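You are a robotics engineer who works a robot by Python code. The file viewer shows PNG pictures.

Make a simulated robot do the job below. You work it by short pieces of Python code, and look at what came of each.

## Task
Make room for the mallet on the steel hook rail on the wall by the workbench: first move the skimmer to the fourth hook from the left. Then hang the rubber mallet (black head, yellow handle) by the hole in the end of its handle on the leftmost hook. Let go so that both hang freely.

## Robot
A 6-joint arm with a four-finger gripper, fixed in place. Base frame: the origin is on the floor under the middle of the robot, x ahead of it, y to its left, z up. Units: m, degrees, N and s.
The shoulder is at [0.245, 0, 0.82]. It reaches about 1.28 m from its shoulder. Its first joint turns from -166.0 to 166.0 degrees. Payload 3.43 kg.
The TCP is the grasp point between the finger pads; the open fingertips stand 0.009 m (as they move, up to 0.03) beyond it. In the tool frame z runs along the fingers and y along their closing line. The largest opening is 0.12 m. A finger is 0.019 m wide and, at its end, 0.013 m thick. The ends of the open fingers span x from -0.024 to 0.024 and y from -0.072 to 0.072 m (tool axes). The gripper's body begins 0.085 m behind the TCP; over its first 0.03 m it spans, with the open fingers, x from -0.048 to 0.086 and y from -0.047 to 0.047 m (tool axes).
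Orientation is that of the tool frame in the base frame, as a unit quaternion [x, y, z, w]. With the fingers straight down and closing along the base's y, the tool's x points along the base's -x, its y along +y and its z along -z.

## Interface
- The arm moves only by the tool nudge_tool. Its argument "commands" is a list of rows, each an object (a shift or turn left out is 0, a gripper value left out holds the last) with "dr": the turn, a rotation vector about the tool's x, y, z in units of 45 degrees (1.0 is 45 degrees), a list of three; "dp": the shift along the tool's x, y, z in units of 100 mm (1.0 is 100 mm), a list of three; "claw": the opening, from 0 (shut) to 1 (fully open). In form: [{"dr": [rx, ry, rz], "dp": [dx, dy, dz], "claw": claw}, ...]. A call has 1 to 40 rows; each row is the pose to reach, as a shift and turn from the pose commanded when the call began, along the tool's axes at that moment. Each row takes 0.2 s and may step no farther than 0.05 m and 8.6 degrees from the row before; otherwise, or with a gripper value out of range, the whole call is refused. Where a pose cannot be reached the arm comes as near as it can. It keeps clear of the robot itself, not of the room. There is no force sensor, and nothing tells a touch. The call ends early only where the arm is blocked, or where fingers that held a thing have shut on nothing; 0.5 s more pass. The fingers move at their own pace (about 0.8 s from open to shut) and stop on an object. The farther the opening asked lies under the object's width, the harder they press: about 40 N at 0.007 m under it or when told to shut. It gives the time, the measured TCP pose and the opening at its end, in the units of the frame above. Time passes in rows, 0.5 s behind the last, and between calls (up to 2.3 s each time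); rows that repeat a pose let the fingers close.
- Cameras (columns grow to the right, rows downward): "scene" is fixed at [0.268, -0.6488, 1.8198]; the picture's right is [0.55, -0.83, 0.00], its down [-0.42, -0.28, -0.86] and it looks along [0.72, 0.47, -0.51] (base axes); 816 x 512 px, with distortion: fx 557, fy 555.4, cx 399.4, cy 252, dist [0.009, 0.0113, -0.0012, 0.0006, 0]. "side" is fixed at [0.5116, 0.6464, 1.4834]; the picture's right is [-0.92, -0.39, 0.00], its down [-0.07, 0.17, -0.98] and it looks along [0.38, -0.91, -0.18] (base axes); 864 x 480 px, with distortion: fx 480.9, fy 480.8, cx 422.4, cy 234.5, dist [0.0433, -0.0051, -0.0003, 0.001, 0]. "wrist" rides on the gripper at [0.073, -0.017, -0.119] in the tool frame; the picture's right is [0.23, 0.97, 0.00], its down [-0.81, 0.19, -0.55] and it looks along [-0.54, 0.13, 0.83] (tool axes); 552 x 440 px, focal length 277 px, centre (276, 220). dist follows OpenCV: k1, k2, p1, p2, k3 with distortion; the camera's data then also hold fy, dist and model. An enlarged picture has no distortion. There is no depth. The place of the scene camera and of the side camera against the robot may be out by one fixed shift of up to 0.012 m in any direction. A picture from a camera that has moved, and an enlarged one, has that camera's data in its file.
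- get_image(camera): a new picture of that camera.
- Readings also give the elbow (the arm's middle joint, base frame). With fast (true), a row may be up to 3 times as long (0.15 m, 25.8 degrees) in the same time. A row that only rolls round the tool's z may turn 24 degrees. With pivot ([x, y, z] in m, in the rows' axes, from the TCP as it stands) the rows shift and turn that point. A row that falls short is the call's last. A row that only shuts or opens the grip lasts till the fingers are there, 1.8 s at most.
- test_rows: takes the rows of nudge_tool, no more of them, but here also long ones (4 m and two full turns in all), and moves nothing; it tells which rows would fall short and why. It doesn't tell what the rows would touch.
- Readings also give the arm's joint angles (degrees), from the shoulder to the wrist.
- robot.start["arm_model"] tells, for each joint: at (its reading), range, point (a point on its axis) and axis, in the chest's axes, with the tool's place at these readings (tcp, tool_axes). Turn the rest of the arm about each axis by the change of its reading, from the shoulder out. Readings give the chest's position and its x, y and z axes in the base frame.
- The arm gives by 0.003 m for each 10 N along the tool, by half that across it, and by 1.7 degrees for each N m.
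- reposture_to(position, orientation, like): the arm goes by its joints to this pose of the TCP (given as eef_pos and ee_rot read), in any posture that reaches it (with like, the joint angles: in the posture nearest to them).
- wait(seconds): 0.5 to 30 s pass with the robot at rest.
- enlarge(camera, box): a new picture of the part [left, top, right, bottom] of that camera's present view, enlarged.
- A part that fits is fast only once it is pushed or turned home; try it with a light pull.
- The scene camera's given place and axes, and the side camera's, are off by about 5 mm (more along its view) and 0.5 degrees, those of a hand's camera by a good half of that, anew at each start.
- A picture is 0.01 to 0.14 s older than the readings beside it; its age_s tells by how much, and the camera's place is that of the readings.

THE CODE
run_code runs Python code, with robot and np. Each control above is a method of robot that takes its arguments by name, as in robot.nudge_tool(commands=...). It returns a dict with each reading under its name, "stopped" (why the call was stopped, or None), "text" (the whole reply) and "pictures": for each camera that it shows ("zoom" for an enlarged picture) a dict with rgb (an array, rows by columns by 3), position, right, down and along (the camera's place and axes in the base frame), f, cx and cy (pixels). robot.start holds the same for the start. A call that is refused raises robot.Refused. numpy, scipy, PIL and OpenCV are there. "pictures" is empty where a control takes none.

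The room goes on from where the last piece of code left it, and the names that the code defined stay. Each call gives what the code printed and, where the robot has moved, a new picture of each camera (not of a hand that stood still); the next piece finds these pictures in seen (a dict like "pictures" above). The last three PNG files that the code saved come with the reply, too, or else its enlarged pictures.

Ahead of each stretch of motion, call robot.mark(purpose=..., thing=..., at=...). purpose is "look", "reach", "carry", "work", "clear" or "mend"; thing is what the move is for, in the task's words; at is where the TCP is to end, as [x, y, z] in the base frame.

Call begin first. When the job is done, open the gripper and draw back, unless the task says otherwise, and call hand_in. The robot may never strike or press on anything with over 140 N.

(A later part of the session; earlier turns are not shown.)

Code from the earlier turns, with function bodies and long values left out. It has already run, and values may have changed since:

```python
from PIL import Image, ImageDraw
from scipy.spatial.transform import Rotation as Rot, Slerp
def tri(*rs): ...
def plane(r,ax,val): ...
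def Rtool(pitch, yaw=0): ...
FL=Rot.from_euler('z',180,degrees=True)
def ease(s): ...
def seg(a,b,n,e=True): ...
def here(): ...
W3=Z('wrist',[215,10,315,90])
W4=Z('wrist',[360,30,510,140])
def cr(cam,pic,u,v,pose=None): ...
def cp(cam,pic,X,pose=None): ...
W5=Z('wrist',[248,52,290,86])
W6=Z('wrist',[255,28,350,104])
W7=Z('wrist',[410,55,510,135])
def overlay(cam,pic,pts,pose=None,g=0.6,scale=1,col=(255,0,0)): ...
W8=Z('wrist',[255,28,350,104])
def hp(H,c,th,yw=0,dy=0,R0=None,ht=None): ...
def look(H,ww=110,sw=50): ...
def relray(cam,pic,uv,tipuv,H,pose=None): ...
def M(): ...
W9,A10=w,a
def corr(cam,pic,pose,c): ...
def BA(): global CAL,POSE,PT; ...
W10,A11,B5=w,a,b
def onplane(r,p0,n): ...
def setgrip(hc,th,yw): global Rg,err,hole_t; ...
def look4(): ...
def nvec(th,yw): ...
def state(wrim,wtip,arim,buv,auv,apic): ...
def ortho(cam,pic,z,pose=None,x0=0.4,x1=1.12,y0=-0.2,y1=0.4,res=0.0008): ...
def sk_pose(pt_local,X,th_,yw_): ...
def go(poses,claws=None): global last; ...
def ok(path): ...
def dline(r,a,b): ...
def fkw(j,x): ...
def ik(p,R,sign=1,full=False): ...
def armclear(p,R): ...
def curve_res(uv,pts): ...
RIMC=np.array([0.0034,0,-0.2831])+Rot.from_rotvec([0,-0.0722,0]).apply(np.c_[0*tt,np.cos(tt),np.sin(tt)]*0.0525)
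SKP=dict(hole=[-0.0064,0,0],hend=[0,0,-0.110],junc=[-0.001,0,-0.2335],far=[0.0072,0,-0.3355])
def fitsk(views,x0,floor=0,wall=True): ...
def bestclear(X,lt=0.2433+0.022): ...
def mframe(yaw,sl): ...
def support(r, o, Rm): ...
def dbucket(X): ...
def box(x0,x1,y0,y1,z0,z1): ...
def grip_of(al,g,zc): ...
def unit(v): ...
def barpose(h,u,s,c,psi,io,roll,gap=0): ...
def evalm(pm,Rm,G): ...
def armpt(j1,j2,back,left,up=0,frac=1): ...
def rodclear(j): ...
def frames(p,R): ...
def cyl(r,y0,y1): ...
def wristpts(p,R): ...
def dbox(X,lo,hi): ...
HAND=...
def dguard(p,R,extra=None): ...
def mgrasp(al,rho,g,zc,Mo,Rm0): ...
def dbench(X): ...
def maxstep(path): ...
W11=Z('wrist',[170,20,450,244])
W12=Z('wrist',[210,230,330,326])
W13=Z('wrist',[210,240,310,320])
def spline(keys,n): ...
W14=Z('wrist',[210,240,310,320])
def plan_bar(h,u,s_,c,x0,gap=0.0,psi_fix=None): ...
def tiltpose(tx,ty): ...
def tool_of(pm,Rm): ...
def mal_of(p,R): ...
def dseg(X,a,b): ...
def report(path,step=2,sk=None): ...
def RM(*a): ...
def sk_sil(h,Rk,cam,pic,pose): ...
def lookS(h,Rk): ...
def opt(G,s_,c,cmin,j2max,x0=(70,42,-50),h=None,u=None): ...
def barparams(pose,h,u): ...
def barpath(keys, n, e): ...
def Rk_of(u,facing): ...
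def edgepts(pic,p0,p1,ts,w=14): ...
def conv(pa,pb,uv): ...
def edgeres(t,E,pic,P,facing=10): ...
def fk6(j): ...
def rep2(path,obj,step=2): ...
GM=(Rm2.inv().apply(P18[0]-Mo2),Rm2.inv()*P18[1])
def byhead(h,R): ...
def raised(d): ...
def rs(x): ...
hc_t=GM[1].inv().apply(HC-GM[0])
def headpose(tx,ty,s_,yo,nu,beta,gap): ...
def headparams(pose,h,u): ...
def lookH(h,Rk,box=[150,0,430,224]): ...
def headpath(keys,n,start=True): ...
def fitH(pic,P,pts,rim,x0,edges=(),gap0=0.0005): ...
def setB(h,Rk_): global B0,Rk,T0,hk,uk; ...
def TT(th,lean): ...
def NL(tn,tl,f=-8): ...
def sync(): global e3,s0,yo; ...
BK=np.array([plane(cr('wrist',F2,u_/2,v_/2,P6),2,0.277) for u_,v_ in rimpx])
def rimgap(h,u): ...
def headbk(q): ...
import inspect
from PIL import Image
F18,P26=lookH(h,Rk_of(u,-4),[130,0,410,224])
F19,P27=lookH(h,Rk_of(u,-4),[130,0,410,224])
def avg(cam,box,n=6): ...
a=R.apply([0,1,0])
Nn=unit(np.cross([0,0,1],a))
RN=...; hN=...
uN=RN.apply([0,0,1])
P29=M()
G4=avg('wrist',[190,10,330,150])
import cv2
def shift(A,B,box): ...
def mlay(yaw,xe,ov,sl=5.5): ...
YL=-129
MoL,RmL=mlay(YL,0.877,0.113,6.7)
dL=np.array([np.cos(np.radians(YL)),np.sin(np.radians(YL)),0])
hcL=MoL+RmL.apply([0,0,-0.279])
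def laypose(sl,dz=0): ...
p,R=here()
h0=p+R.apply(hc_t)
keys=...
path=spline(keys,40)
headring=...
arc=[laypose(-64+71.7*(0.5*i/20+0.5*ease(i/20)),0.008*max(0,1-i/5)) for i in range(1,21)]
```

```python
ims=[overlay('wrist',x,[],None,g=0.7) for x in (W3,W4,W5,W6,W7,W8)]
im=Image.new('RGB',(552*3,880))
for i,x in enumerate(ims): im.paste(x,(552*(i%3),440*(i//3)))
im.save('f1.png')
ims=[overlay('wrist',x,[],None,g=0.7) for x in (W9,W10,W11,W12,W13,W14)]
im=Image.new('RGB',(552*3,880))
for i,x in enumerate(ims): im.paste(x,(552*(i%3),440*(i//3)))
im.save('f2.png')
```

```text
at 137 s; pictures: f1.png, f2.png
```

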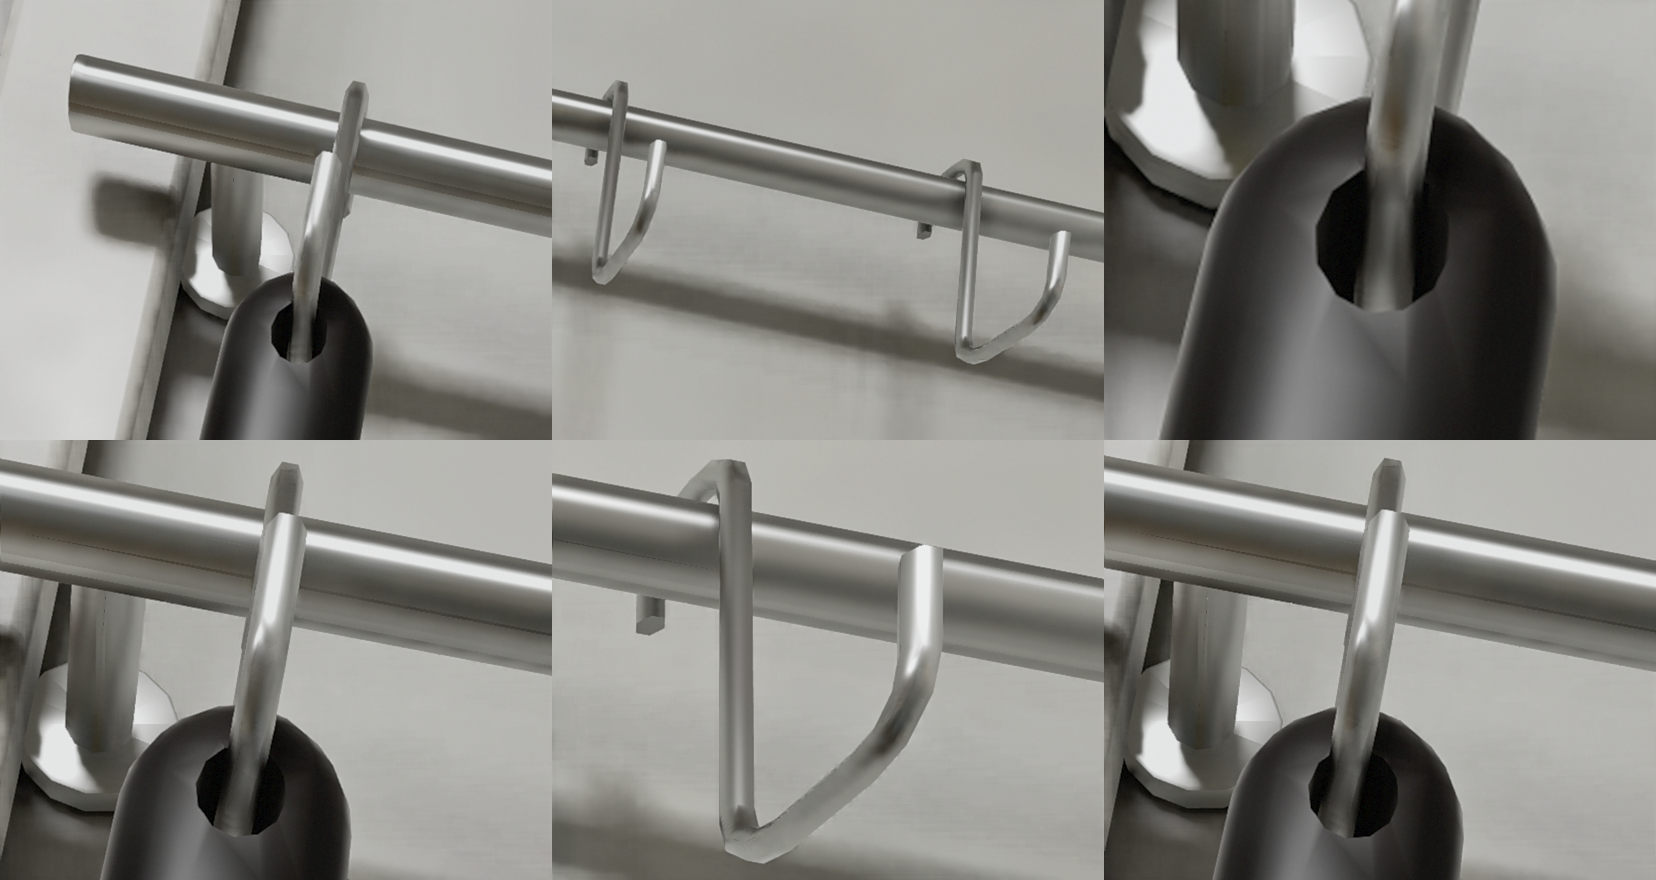

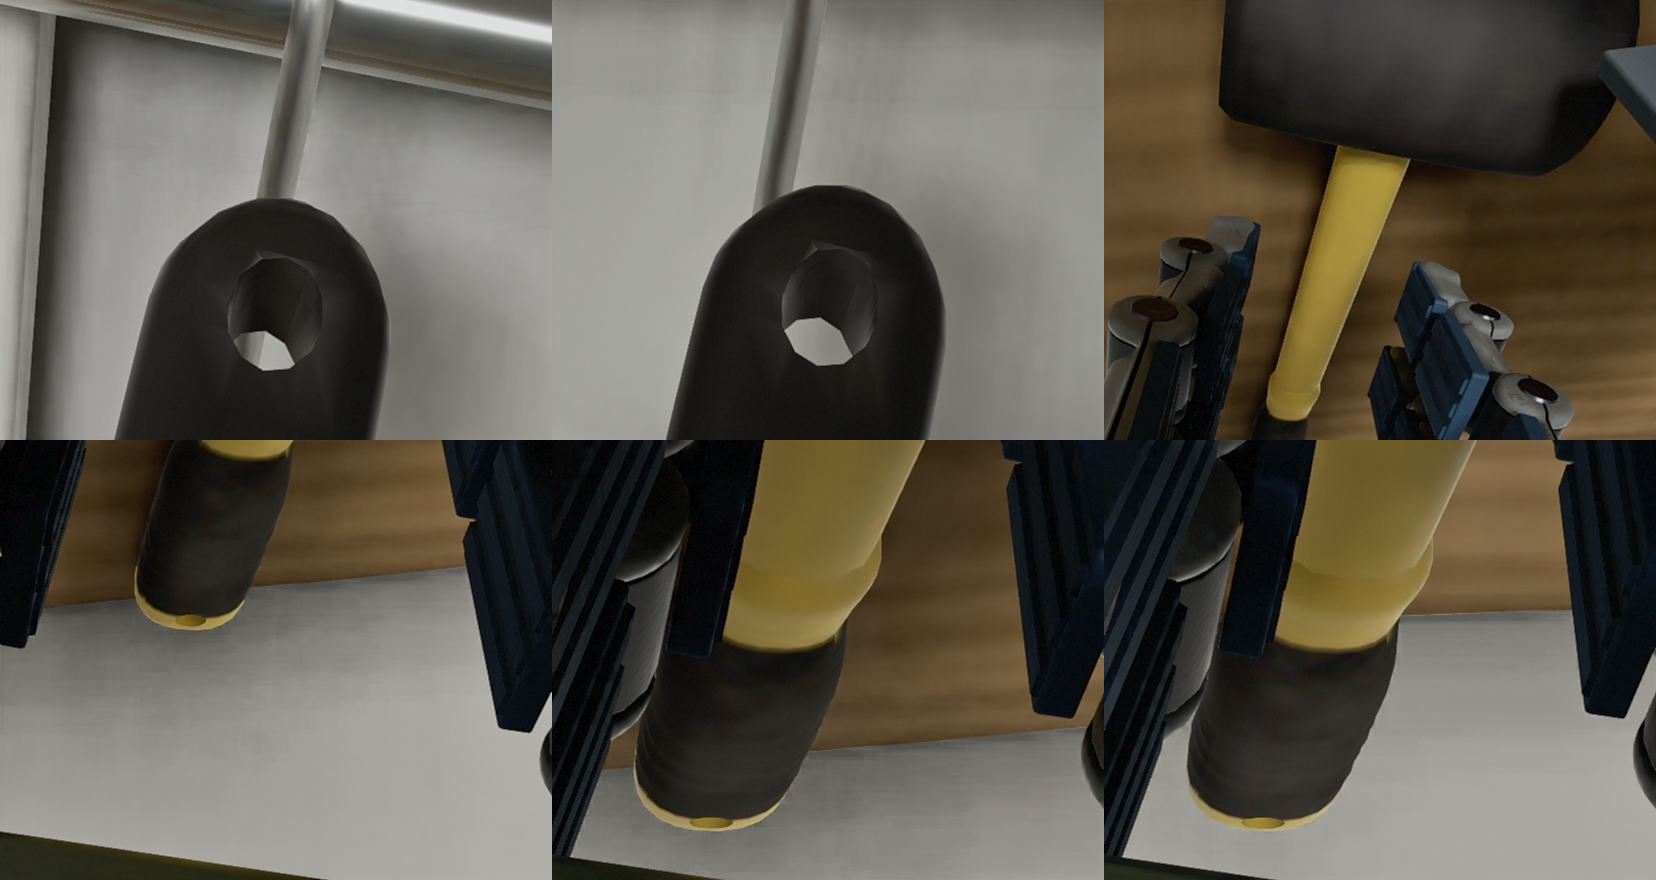

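```python
names=['A8','A9','A10','A11','A12','B4','B5','B6','Wl','Wr','A14','B7']
im=Image.new('RGB',(560*3,350*4))
for i,n_ in enumerate(names):
    x=overlay('scene',globals()[n_],[],None,g=0.7).resize((560,350));ImageDraw.Draw(x).text((5,5),n_,fill=(255,0,0));im.paste(x,(560*(i%3),350*(i//3)))
im.save('f1.png')
```

```text
at 137 s; pictures: f1.png
```

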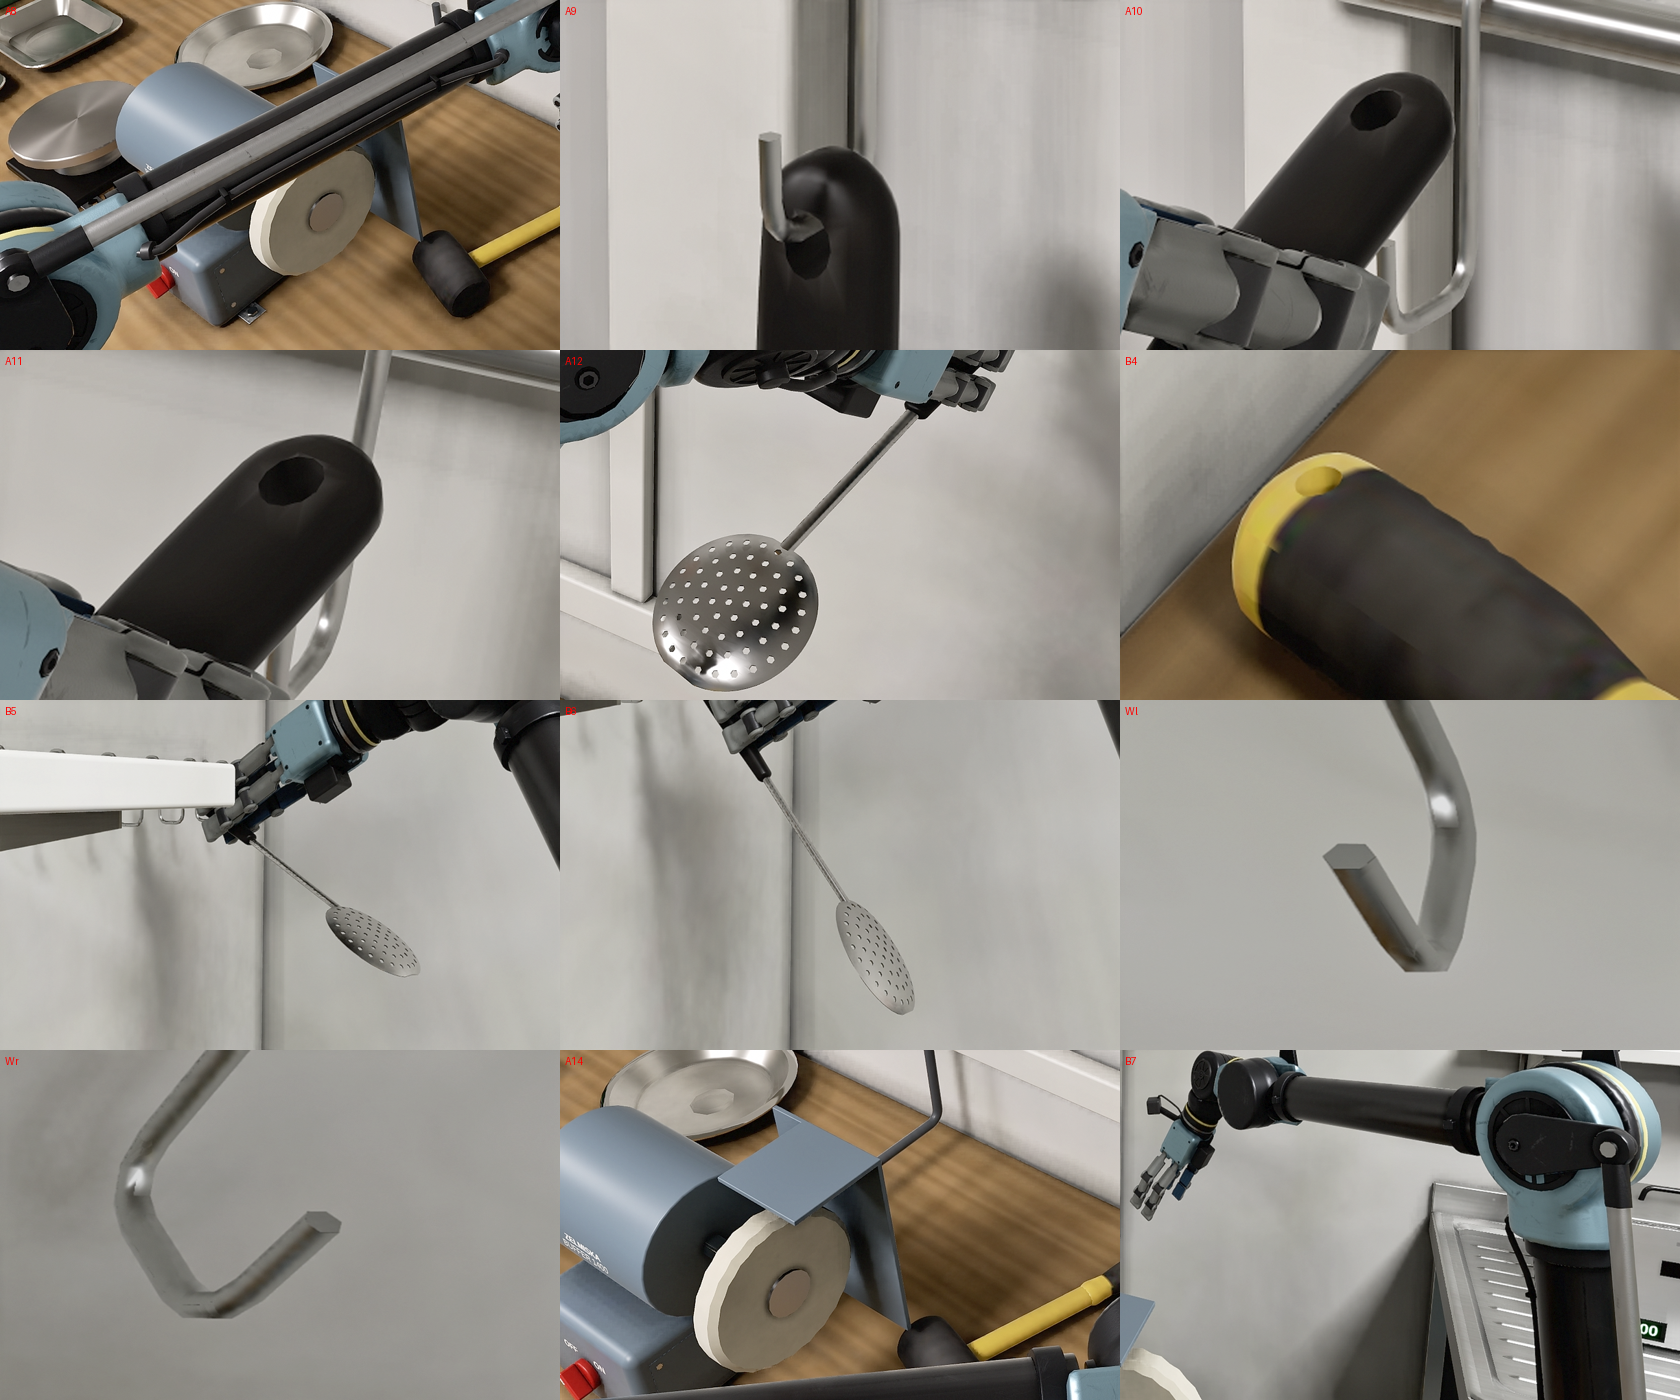

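```python
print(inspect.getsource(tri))
print(tri([cr('wrist',F18,195/2,656/2,P26),cr('wrist',F19,180/2,681/2,P27)]))
print(tri([cr('wrist',F18,293/2,651/2,P26),cr('wrist',F19,268/2,678/2,P27)]))
print(tri([cr('wrist',F18,115/2,598/2,P26),cr('wrist',F19,94/2,608/2,P27)]))
for zb in (0.30,0.32,0.34):
    print(zb,np.array([plane(cr('wrist',F19,u/2,v/2,P27),2,zb) for u,v in [(0,320),(60,388),(120,475),(165,570),(192,690),(165,780),(100,835),(0,858)]]))
```

```text
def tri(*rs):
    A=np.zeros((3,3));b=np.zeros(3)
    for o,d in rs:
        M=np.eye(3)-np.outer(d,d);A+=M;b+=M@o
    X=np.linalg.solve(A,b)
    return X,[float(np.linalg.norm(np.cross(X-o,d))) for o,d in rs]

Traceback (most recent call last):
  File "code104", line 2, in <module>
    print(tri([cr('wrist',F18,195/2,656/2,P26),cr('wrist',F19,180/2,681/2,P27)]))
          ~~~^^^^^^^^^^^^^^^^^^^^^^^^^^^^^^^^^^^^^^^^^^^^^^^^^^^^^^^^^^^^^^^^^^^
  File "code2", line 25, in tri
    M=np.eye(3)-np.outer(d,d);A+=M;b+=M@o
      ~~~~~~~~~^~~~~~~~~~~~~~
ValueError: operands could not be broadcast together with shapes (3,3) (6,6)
at 137 s; pictures: none, as the robot has not moved
```

```python
print(tri(cr('wrist',F18,195/2,656/2,P26),cr('wrist',F19,180/2,681/2,P27)))
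print(tri(cr('wrist',F18,293/2,651/2,P26),cr('wrist',F19,268/2,678/2,P27)))
print(tri(cr('wrist',F18,115/2,598/2,P26),cr('wrist',F19,94/2,608/2,P27)))
for zb in (0.29,0.31):
    print(zb,np.array([plane(cr('wrist',F19,u/2,v/2,P27),2,zb) for u,v in [(0,320),(60,388),(120,475),(165,570),(192,690),(165,780),(100,835),(0,858)]]))
```

```text
(array([ 0.8911, -0.547 ,  0.2959]), [0.0008482406685650657, 0.000848240668565107])
(array([ 0.9183, -0.5557,  0.2534]), [9.87479883923435e-05, 9.874798839219924e-05])
(array([ 0.8686, -0.6218,  0.1994]), [0.0004519849203970128, 0.00045198492039697673])
0.29 [[ 0.8037 -0.4972  0.29  ]
 [ 0.8218 -0.5004  0.29  ]
 [ 0.8442 -0.5084  0.29  ]
 [ 0.8679 -0.5226  0.29  ]
 [ 0.8967 -0.5506  0.29  ]
 [ 0.9119 -0.5874  0.29  ]
 [ 0.9116 -0.6261  0.29  ]
 [ 0.8948 -0.664   0.29  ]]
0.31 [[ 0.8063 -0.485   0.31  ]
 [ 0.8231 -0.488   0.31  ]
 [ 0.8439 -0.4954  0.31  ]
 [ 0.8658 -0.5086  0.31  ]
 [ 0.8925 -0.5346  0.31  ]
 [ 0.9067 -0.5687  0.31  ]
 [ 0.9064 -0.6045  0.31  ]
 [ 0.8908 -0.6396  0.31  ]]
at 137 s; pictures: none, as the robot has not moved
```

```python
def skgrasp(h,Rk_,gam=18,s=0.02,back=0):
    Rg_=Rk_*Rtool(-90+gam);return h+Rk_.apply([0,0,-s])-Rg_.apply([-0.0145,0,0.018+back]),Rg_
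g=skgrasp(hN,RN);pre=skgrasp(hN,RN,back=0.08)
rep2([pre,g],(hN+0.015*uN,hN-0.3*uN),1)
p,R=here();zt=R.apply([0,0,1]);up=np.array([0,0,0.003])
rel=[(p+up*0.7,R),(p+up,R)]
keys=[rel[-1],(p+up-0.045*zt,R),(p-0.095*zt-[0,0,0.005],R*Rot.from_euler('y',-6,degrees=True)),((0.765,-0.36,0.74),Rtool(-35,40)*FL*Rot.from_euler('z',-25,degrees=True)),((0.81,-0.43,0.55),Rtool(-92,-40)*Rot.from_euler('x',-22,degrees=True)),pre]
keys=[(np.array(k[0]),k[1]) for k in keys]
for k in keys: print(ik(*k))
path=spline(keys,32);rep2(path,(MoL+0.012*dL,hcL),2);print(maxstep(path))
```

```text
[ 0.8285 -0.449   0.3975] [ 44.7  62.5 161.3  21.4  79.7 -42.7  61.3] arm 115 200 rod 114 bench 177 wall 234 bucket 66 obj 34 guard 419
[ 0.8579 -0.4386  0.3239] [ 42.3  71.1 163.3  21.   78.9 -40.5  65.3] arm 76 188 rod 71 bench 176 wall 204 bucket 0 obj 0 guard 441
[ 44.6  34.9 154.2  98.3  95.3  90.2  47.8]
[ 48.9  36.  154.4  98.4  99.6  90.8  48.4]
[ 53.9  35.5 152.3  92.4 104.5  90.   49.4]
[ 53.9  30.3 145.1  55.5  93.   62.4  50.8]
[ 45.2  47.8 146.6  22.3  93.3  -4.2  61.3]
[ 44.7  62.5 161.3  21.4  79.7 -42.7  61.3]
[ 0.8037 -0.2392  0.8519] [ 47.1  35.5 154.3  98.4  97.8  90.6  48.1] arm 202 180 rod 199 bench 36 wall 238 bucket 474 obj 3 guard 270
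[ 0.7807 -0.2656  0.8453] [ 50.6  36.2 154.3  97.6 101.2  90.9  48.5] arm 204 199 rod 195 bench 63 wall 262 bucket 472 obj 2 guard 297
[ 0.7606 -0.2942  0.8323] [ 54.   35.5 152.   91.7 104.7  89.8  49.6] arm 209 222 rod 194 bench 93 wall 283 bucket 487 obj 33 guard 326
[ 0.7611 -0.3162  0.812 ] [ 55.1  34.3 149.   82.5 104.2  84.   50.9] arm 212 237 rod 196 bench 112 wall 282 bucket 486 obj 48 guard 351
[ 0.7623 -0.3358  0.7845] [ 55.3  31.6 146.4  70.2  99.7  74.4  50.8] arm 216 242 rod 200 bench 129 wall 280 bucket 459 obj 78 guard 379
[ 0.7642 -0.3535  0.7525] [ 54.4  30.  145.3  58.9  94.   65.2  50.5] arm 218 239 rod 204 bench 147 wall 277 bucket 416 obj 119 guard 384
[ 0.7674 -0.3704  0.7197] [ 53.2  31.6 144.7  50.8  92.9  57.2  52. ] arm 214 241 rod 202 bench 168 wall 274 bucket 378 obj 128 guard 386
[ 0.7748 -0.3866  0.6854] [ 51.5  34.9 143.9  43.5  94.2  45.3  54.7] arm 208 247 rod 197 bench 189 wall 268 bucket 342 obj 130 guard 394
[ 0.785  -0.4014  0.6496] [ 49.5  38.6 143.3  36.4  95.8  30.6  57.6] arm 198 248 rod 191 bench 206 wall 255 bucket 307 obj 152 guard 400
[ 0.7959 -0.4144  0.6124] [ 47.5  42.4 143.5  29.8  96.2  15.6  59.8] arm 187 243 rod 184 bench 205 wall 244 bucket 272 obj 186 guard 398
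[ 0.8054 -0.4248  0.5741] [ 45.9  45.8 145.   24.6  94.9   2.4  61.1] arm 175 233 rod 175 bench 195 wall 237 bucket 237 obj 176 guard 395
[ 0.8123 -0.4327  0.5352] [ 44.9  49.  147.9  21.3  92.1  -8.   61.3] arm 164 222 rod 165 bench 183 wall 234 bucket 202 obj 173 guard 392
[ 0.8178 -0.439   0.4956] [ 44.4  52.4 151.5  19.7  88.5 -17.8  61.1] arm 152 211 rod 154 bench 174 wall 232 bucket 162 obj 173 guard 393
[ 0.8223 -0.4437  0.4578] [ 44.3  56.  155.3  19.5  84.9 -27.3  61. ] arm 139 204 rod 141 bench 172 wall 232 bucket 124 obj 173 guard 399
[ 0.8259 -0.4469  0.4244] [ 44.4  59.5 158.7  20.3  81.9 -35.8  61. ] arm 126 201 rod 127 bench 175 wall 233 bucket 92 obj 174 guard 408
[ 0.8285 -0.449   0.3975] [ 44.7  62.5 161.3  21.4  79.7 -42.7  61.3] arm 115 200 rod 114 bench 177 wall 234 bucket 66 obj 180 guard 419
(np.float64(0.022050274187062176), np.float64(8.882681252820761))
at 137 s; pictures: none, as the robot has not moved
```

```python
sp=seen['side'] if 'side' in seen else robot.get_image(camera='side')['pictures']['side']
TC=[plane(cr('side',sp,u,v),2,0.9) for u,v in [(682,334),(697,378),(715,470)]];print(TC)
path=rel+[rel[-1]]+spline(keys,35);print(maxstep(path))
dmin=min(np.min(np.vstack([wristpts(*q)])[:,0]) for q in path);print(dmin)
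if dmin>max(t[0] for t in TC)+0.03 and ok(path):
    robot.mark(purpose='mend',thing='skimmer',at=list(map(float,path[-1][0])))
    go(path,[None,0.46,0.46]+[0.46]*35)
    P32=M();F20=avg('wrist',[150,110,400,310],4);overlay('wrist',F20,sk_sil(hN,RN,'wrist',F20,P32)+list(BK),P32,g=0.45,scale=2).save('f1.png')
```

```text
[array([ 0.3304, -1.0259,  0.9   ]), array([ 0.3236, -0.7071,  0.9   ]), array([ 0.3382, -0.3118,  0.9   ])]
(np.float64(0.020210002207717185), np.float64(8.145569033801639))
0.44911255676526896
every row is in reach
stopped None pos [ 0.8286 -0.4501  0.3986] err mm [ 0.1277 -1.1388  1.0544] rot err [ 0.0587  0.0286 -0.1912] w 0.0552 [44.8, 62.4, 0.0, 161.1, 21.5, 79.8, -42.6]
at 145 s; pictures: scene, wrist, side, f1.png
```

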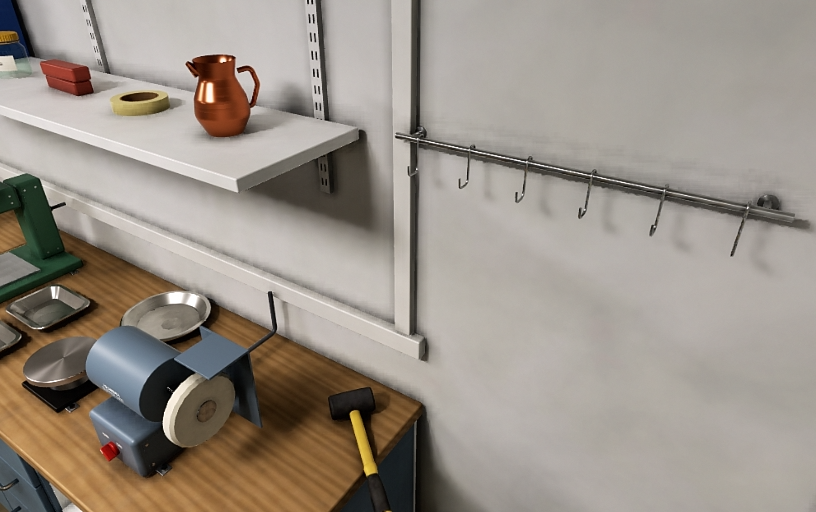

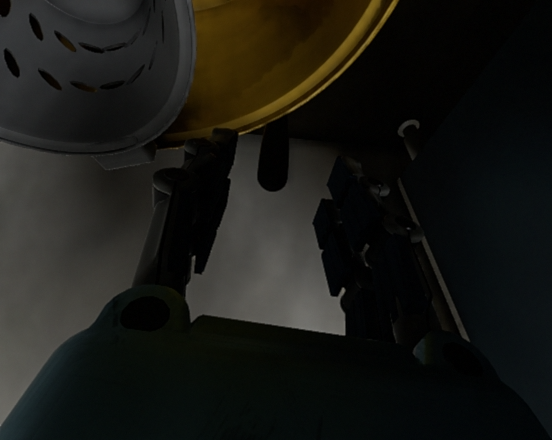

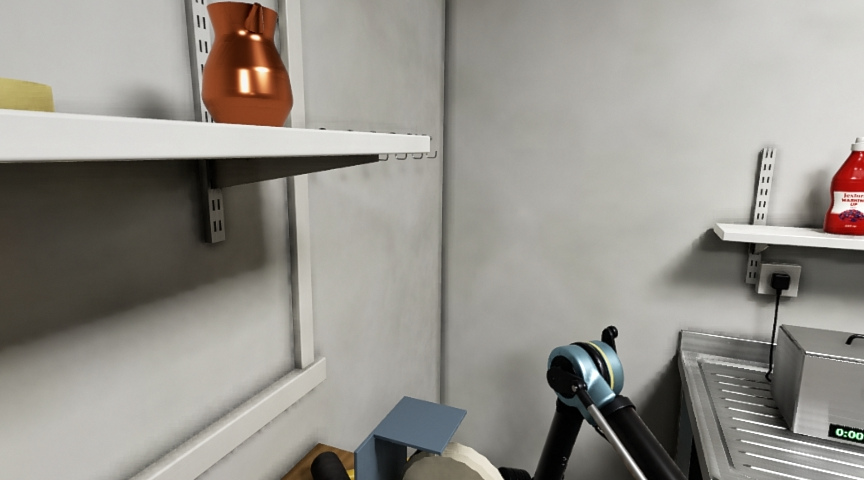

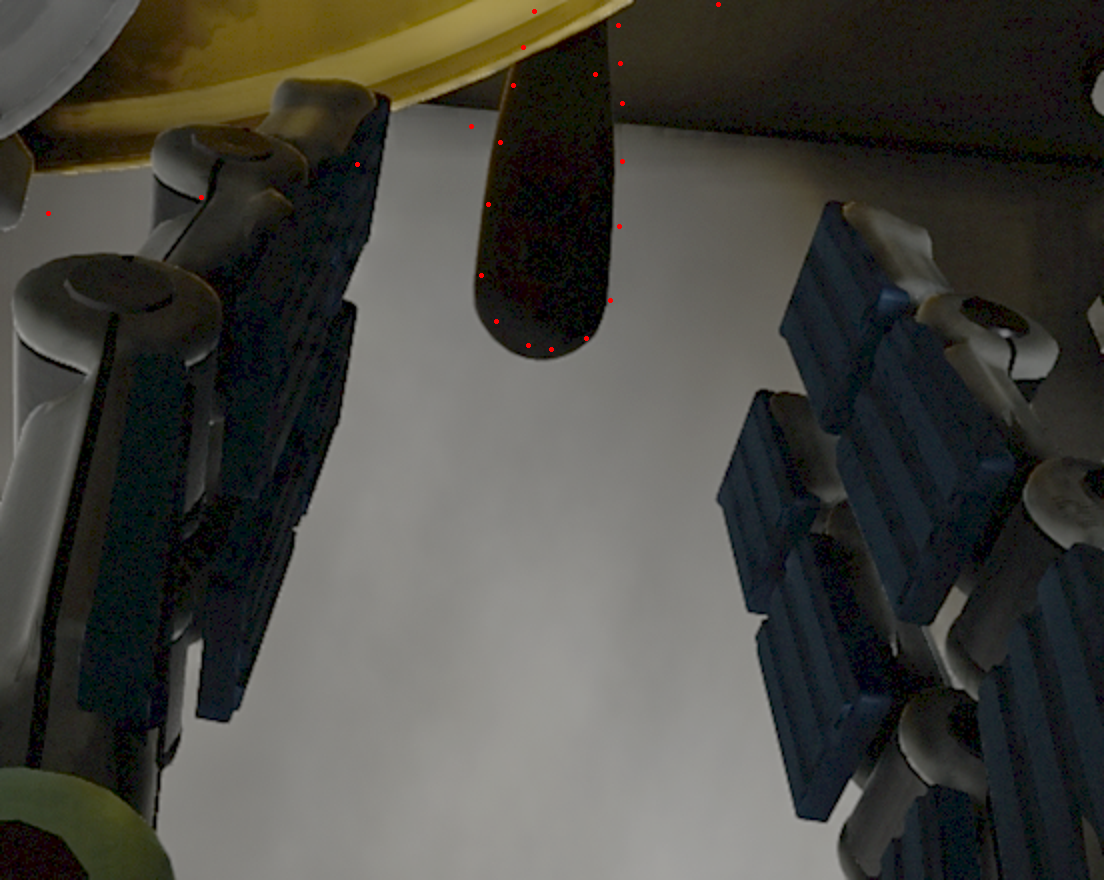

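```python
F21=avg('wrist',[228,130,320,204],12)
x=F21['rgb'].astype(float);Image.fromarray(np.clip(cv2.GaussianBlur(x,(0,0),1.5)*12,0,255).astype(np.uint8)).resize((1104,880)).save('f1.png')
print(cp('wrist',F21,hN+RN.apply(SKP['hole']),P32)*2)
```

```text
[569.6035 467.371 ]
at 145 s; pictures: f1.png
```

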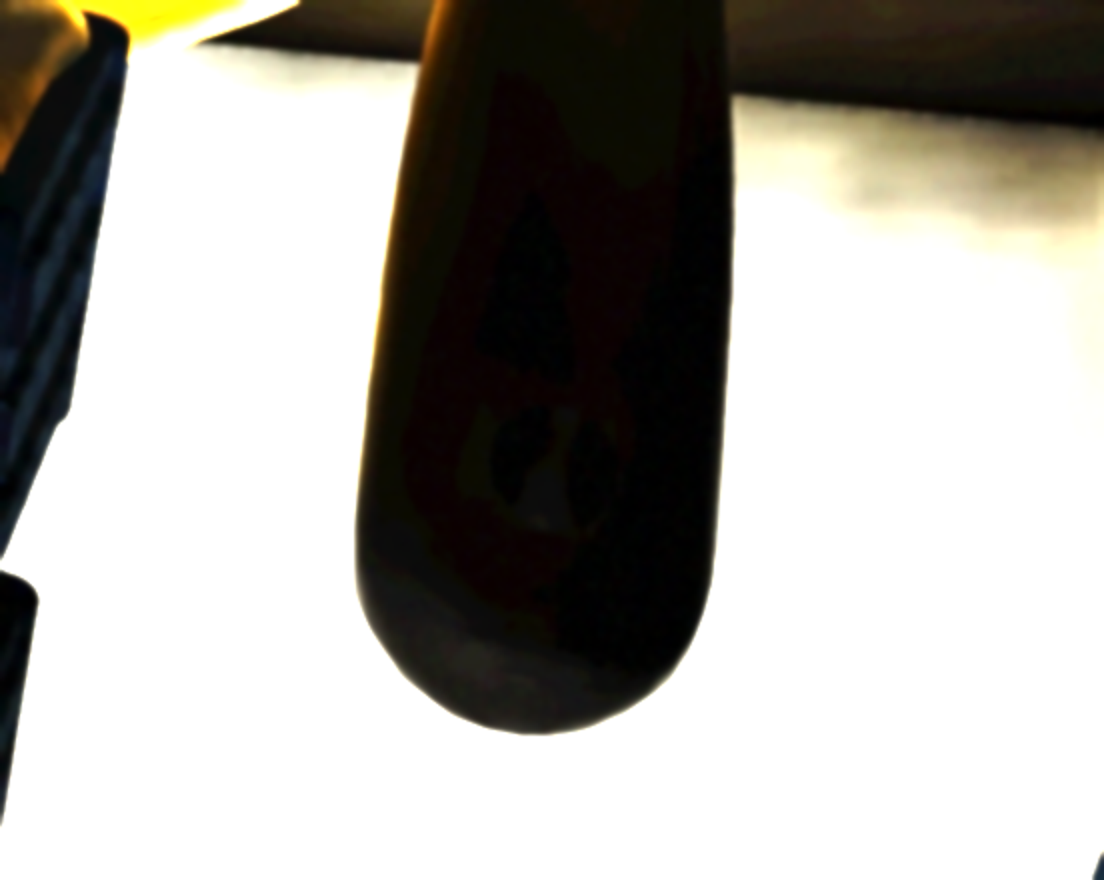

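```python
Xh,e_=tri(cr('wrist',F21,557/2,468/2,P32),cr('wrist',G4,256/2,657/2,P29));print(Xh,e_,hN+RN.apply(SKP['hole']))
h2=Xh-RN.apply(SKP['hole']);g=skgrasp(h2,RN);g=(g[0]-np.array([0.0003,-0.0008,0.001]),g[1])
if np.linalg.norm(h2-hN)<0.004:
    path=seg(here(),g,8)+[g]
    robot.mark(purpose='mend',thing='skimmer',at=list(map(float,g[0])))
    go(path,[0.46]*8+[0])
    P33=M();F22=avg('wrist',[150,110,400,310],4);overlay('wrist',F22,sk_sil(h2,RN,'wrist',F22,P33),P33,g=0.4,scale=2).save('f1.png')
```

```text
[ 0.8694 -0.4411  0.3327] [0.00029311685195821746, 0.0002931168519580834] [ 0.8703 -0.4403  0.3319]
stopped None pos [ 0.8567 -0.4393  0.3261] err mm [ 0.0494 -0.7169  2.4216] rot err [ 0.0587  0.0286 -0.1912] w 0.0247 [42.4, 70.9, 0.0, 163.1, 21.0, 79.0, -40.3]
at 148 s; pictures: scene, wrist, side, f1.png
```

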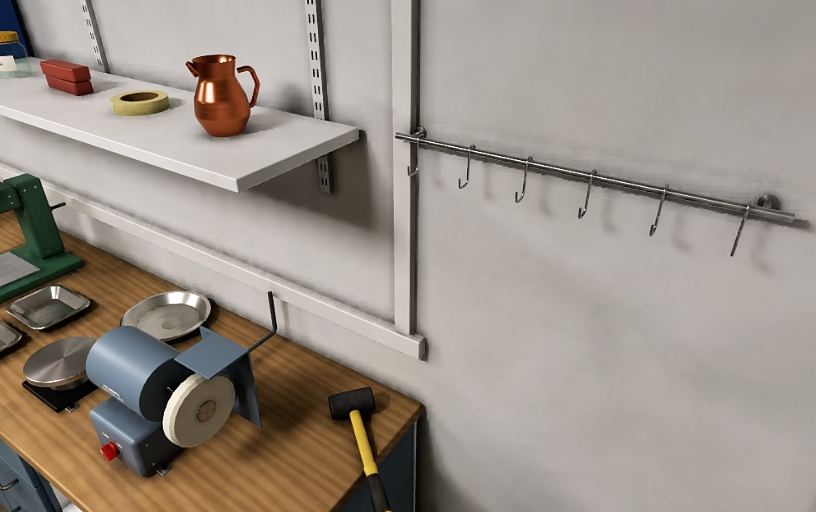

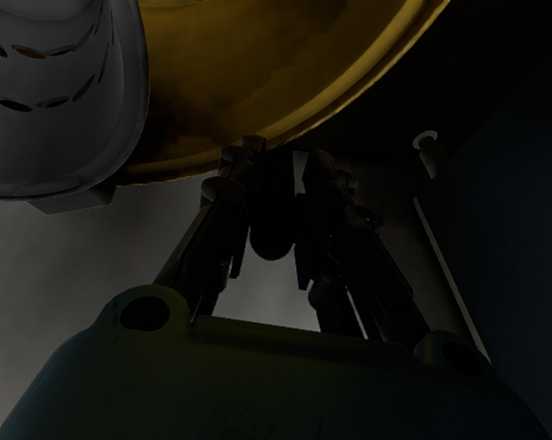

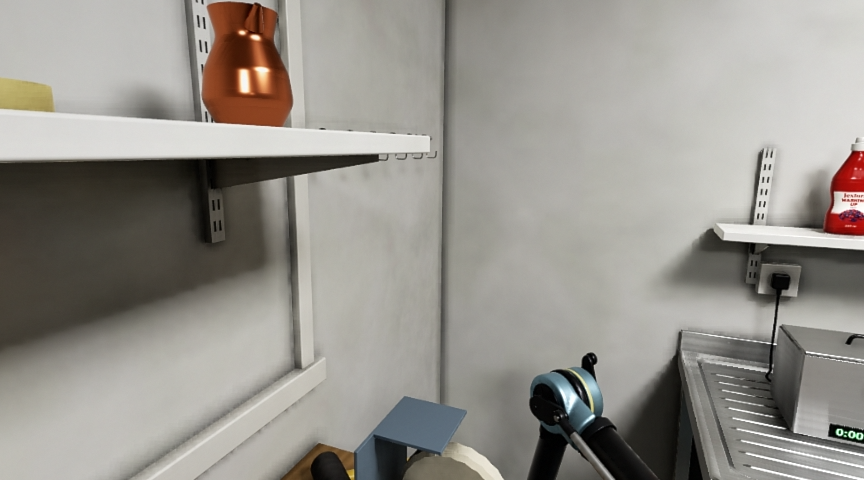

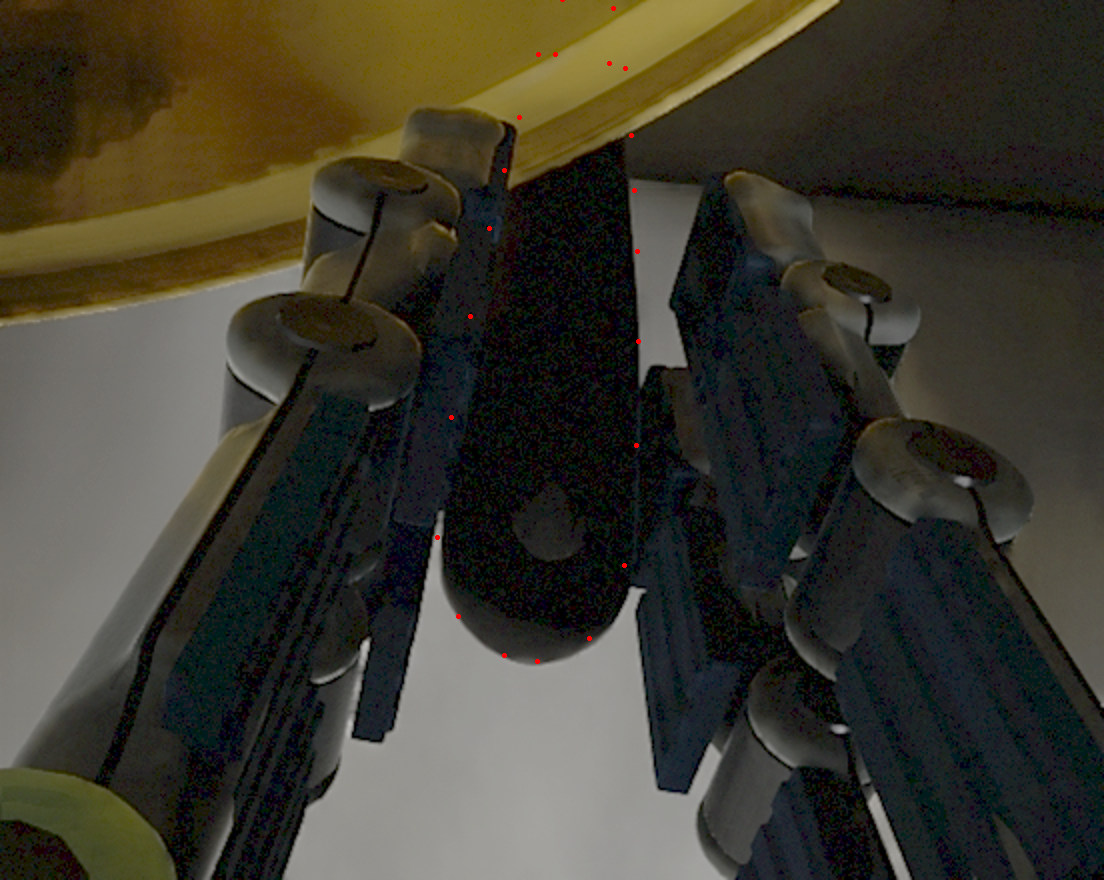

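```python
GS=(P33[1].inv().apply(h2-P33[0]),P33[1].inv()*RN);GS[0][1]=0;print(GS[0],GS[1].as_matrix())
def sk_of(p,R): return p+R.apply(GS[0]),R*GS[1]
SKX=np.vstack([RIMC[::20],[[0,0,z] for z in np.linspace(0.015,-0.23,15)],[[-0.015,0,-0.283]]])
def rep3(path,step=2):
    for p,R in path[::-1][::step][::-1]:
        h,Rs=sk_of(p,R);Xs=h+Rs.apply(SKX);Xh=np.vstack([p+R.apply(HAND),wristpts(p,R)]);j,c1,c2=armclear(p,R)
        print(p,j,'arm %d %d rod %d bench %d %d wall %d bucket %d mallet %d %d guard %d tilt %d'%(c1*1000,c2*1000,rodclear(j),dbench(Xs)*1000,dbench(Xh)*1000,(1.097-Xh[:,0].max())*1000,dbucket(Xs).min()*1000,1000*dseg(Xs,MoL,hcL),1000*dseg(Xh,MoL,hcL),dguard(p,R,Xs),np.degrees(np.arccos(Rs.apply([0,0,1])[2]))))
ct=np.array([-0.0145,0,0.02]);byc=lambda c,R:(np.array(c)-R.apply(ct),R)
YS=7;dS=np.array([np.cos(np.radians(YS)),np.sin(np.radians(YS)),0]);FR=np.array([0.548,-0.087,0.85])
def arcS(th,dz=0,pitch=-108): return byc(FR+0.3155*(dS*np.sin(np.radians(th))+[0,0,np.cos(np.radians(th))])+[0,0,dz],Rtool(pitch,YS))
p,R=here();c0=p+R.apply(ct);print(c0)
keys=[here(),byc(c0+[0.008,0.006,0.02],R),byc((0.935,-0.385,0.41),Rtool(-72,-3)),byc((0.945,-0.385,0.66),Rtool(-74,-3)),byc((0.91,-0.37,0.98),Rtool(-76,0)),byc((0.82,-0.27,1.195),Rtool(-85,3)),byc((0.745,-0.10,1.185),Rtool(-102,YS)),arcS(35,0.025)]
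path=spline(keys,38);rep3(path);print(maxstep(path))
```

```text
[-0.0204  0.      0.0004] [[-0.9511  0.0035 -0.309 ]
 [ 0.0034  1.      0.0008]
 [ 0.309  -0.0003 -0.9511]]
[ 0.8775 -0.4373  0.3105]
[ 0.8664 -0.4311  0.3472] [ 41.4  68.6 162.1  20.8  78.5 -39.6  64.5] arm 83 183 rod 83 bench 187 168 wall 196 bucket 17 mallet 523 178 guard 424 tilt 9
[ 0.8886 -0.4093  0.3765] [ 37.8  64.9 160.7  16.6  76.1 -36.2  63.1] arm 92 159 rod 99 bench 182 137 wall 174 bucket 34 mallet 492 133 guard 383 tilt 5
[ 0.9126 -0.3855  0.4137] [ 33.3  60.4 158.2  10.2  73.8 -31.7  61.9] arm 106 130 rod 119 bench 182 100 wall 150 bucket 47 mallet 456 84 guard 334 tilt 0
[ 0.9187 -0.384   0.4652] [ 32.7  55.1 153.8   9.3  74.3 -31.   61.3] arm 126 131 rod 142 bench 182 92 wall 145 bucket 48 mallet 411 72 guard 313 tilt 0
[ 0.9225 -0.384   0.5322] [ 32.5  48.4 147.9   8.9  74.7 -30.7  60.9] arm 150 140 rod 168 bench 182 101 wall 141 bucket 49 mallet 356 65 guard 298 tilt 1
[ 0.9249 -0.384   0.6097] [ 32.4  41.3 140.3   8.6  75.1 -30.5  61.1] arm 173 159 rod 193 bench 182 116 wall 139 bucket 57 mallet 296 53 guard 290 tilt 1
[ 0.9255 -0.3839  0.6897] [ 32.3  34.6 131.9   8.4  75.5 -30.4  62.2] arm 191 190 rod 213 bench 182 130 wall 138 bucket 100 mallet 245 61 guard 282 tilt 2
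[ 0.9214 -0.3826  0.7728] [ 32.4  28.4 122.8   8.3  76.  -30.9  64. ] arm 205 236 rod 228 bench 180 175 wall 143 bucket 168 mallet 206 116 guard 274 tilt 2
[ 0.9125 -0.3793  0.8588] [ 32.6  22.9 113.1   8.3  76.5 -31.9  66.4] arm 216 300 rod 240 bench 177 188 wall 152 bucket 247 mallet 189 130 guard 271 tilt 2
[ 0.9003 -0.3742  0.9428] [ 32.9  18.6 103.4   8.3  77.1 -33.1  69.5] arm 223 370 rod 250 bench 171 203 wall 165 bucket 327 mallet 174 148 guard 277 tilt 3
[ 0.8858 -0.3667  1.0219] [ 32.9  15.7  93.9   8.   78.  -34.   73. ] arm 227 428 rod 256 bench 164 235 wall 180 bucket 404 mallet 139 185 guard 289 tilt 4
[ 0.8613 -0.3441  1.1109] [ 32.1  12.8  82.9   6.8  79.7 -33.8  77. ] arm 231 465 rod 263 bench 142 283 wall 205 bucket 493 mallet 72 246 guard 308 tilt 6
[ 0.8314 -0.3094  1.1847] [ 30.3  10.7  73.4   4.9  82.2 -32.6  80.3] arm 233 481 rod 271 bench 118 330 wall 232 bucket 568 mallet 43 308 guard 322 tilt 9
[ 0.8036 -0.2704  1.2137] [ 27.7   8.2  69.7   2.9  85.1 -30.8  80.8] arm 236 490 rod 280 bench 99 345 wall 253 bucket 603 mallet 69 335 guard 284 tilt 13
[ 0.7775 -0.2146  1.213 ] [ 22.7   4.8  70.1   0.2  89.4 -27.2  79.1] arm 239 502 rod 296 bench 65 335 wall 269 bucket 616 mallet 113 331 guard 231 tilt 18
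[ 0.7537 -0.1509  1.211 ] [ 16.    2.2  70.8  -2.2  95.1 -22.3  77.7] arm 241 509 rod 312 bench 50 328 wall 271 bucket 642 mallet 170 331 guard 177 tilt 24
[ 0.7366 -0.105   1.208 ] [ 10.8   1.2  71.7  -3.4 100.2 -18.1  76.8] arm 241 511 rod 323 bench 58 323 wall 270 bucket 668 mallet 218 335 guard 145 tilt 29
[ 0.7263 -0.0805  1.1886] [  7.9   0.5  74.8  -3.9 103.9 -15.4  75. ] arm 242 507 rod 328 bench 48 303 wall 267 bucket 672 mallet 243 324 guard 113 tilt 33
[ 0.7201 -0.0659  1.1569] [  6.1  -0.   79.4  -4.1 106.8 -13.7  72.3] arm 242 498 rod 332 bench 24 270 wall 263 bucket 659 mallet 254 302 guard 89 tilt 35
(np.float64(0.048640535923549576), np.float64(3.215028245815085))
at 148 s; pictures: none, as the robot has not moved
```

```python
keys=[here(),byc(c0+[0.008,0.006,0.02],R),byc((0.945,-0.40,0.41),Rtool(-72,-3)),byc((0.955,-0.41,0.66),Rtool(-74,-3)),byc((0.91,-0.40,0.99),Rtool(-76,0)),byc((0.82,-0.28,1.205),Rtool(-85,3)),byc((0.745,-0.10,1.19),Rtool(-102,YS)),arcS(35,0.025)]
path=spline(keys,40);print(maxstep(path))
if maxstep(path)[0]<0.05 and ok(path):
    robot.mark(purpose='mend',thing='skimmer',at=list(map(float,path[-1][0])))
    go(path)
    P34=M();hs,Rs=sk_of(*P34)
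    F23=avg('wrist',[130,60,430,300],2);overlay('wrist',F23,sk_sil(hs,Rs,'wrist',F23,P34),P34,g=0.6,scale=2).save('f1.png')
    S2=avg('scene',[100,260,500,512],1);overlay('scene',S2,sk_sil(hs,Rs,'scene',S2,None),None,g=0.7,scale=1.5).save('f2.png')
```

```text
(np.float64(0.04700343444768289), np.float64(3.0101866491160068))
every row is in reach
stopped None pos [ 0.7204 -0.0674  1.158 ] err mm [ 0.3388 -1.5265  1.0557] rot err [ 0.0966 -0.3533  0.072 ] w 0.0247 [6.4, 0.0, 0.0, 79.0, -4.0, 106.3, -14.0]
at 156 s; pictures: scene, wrist, side, f1.png, f2.png
```

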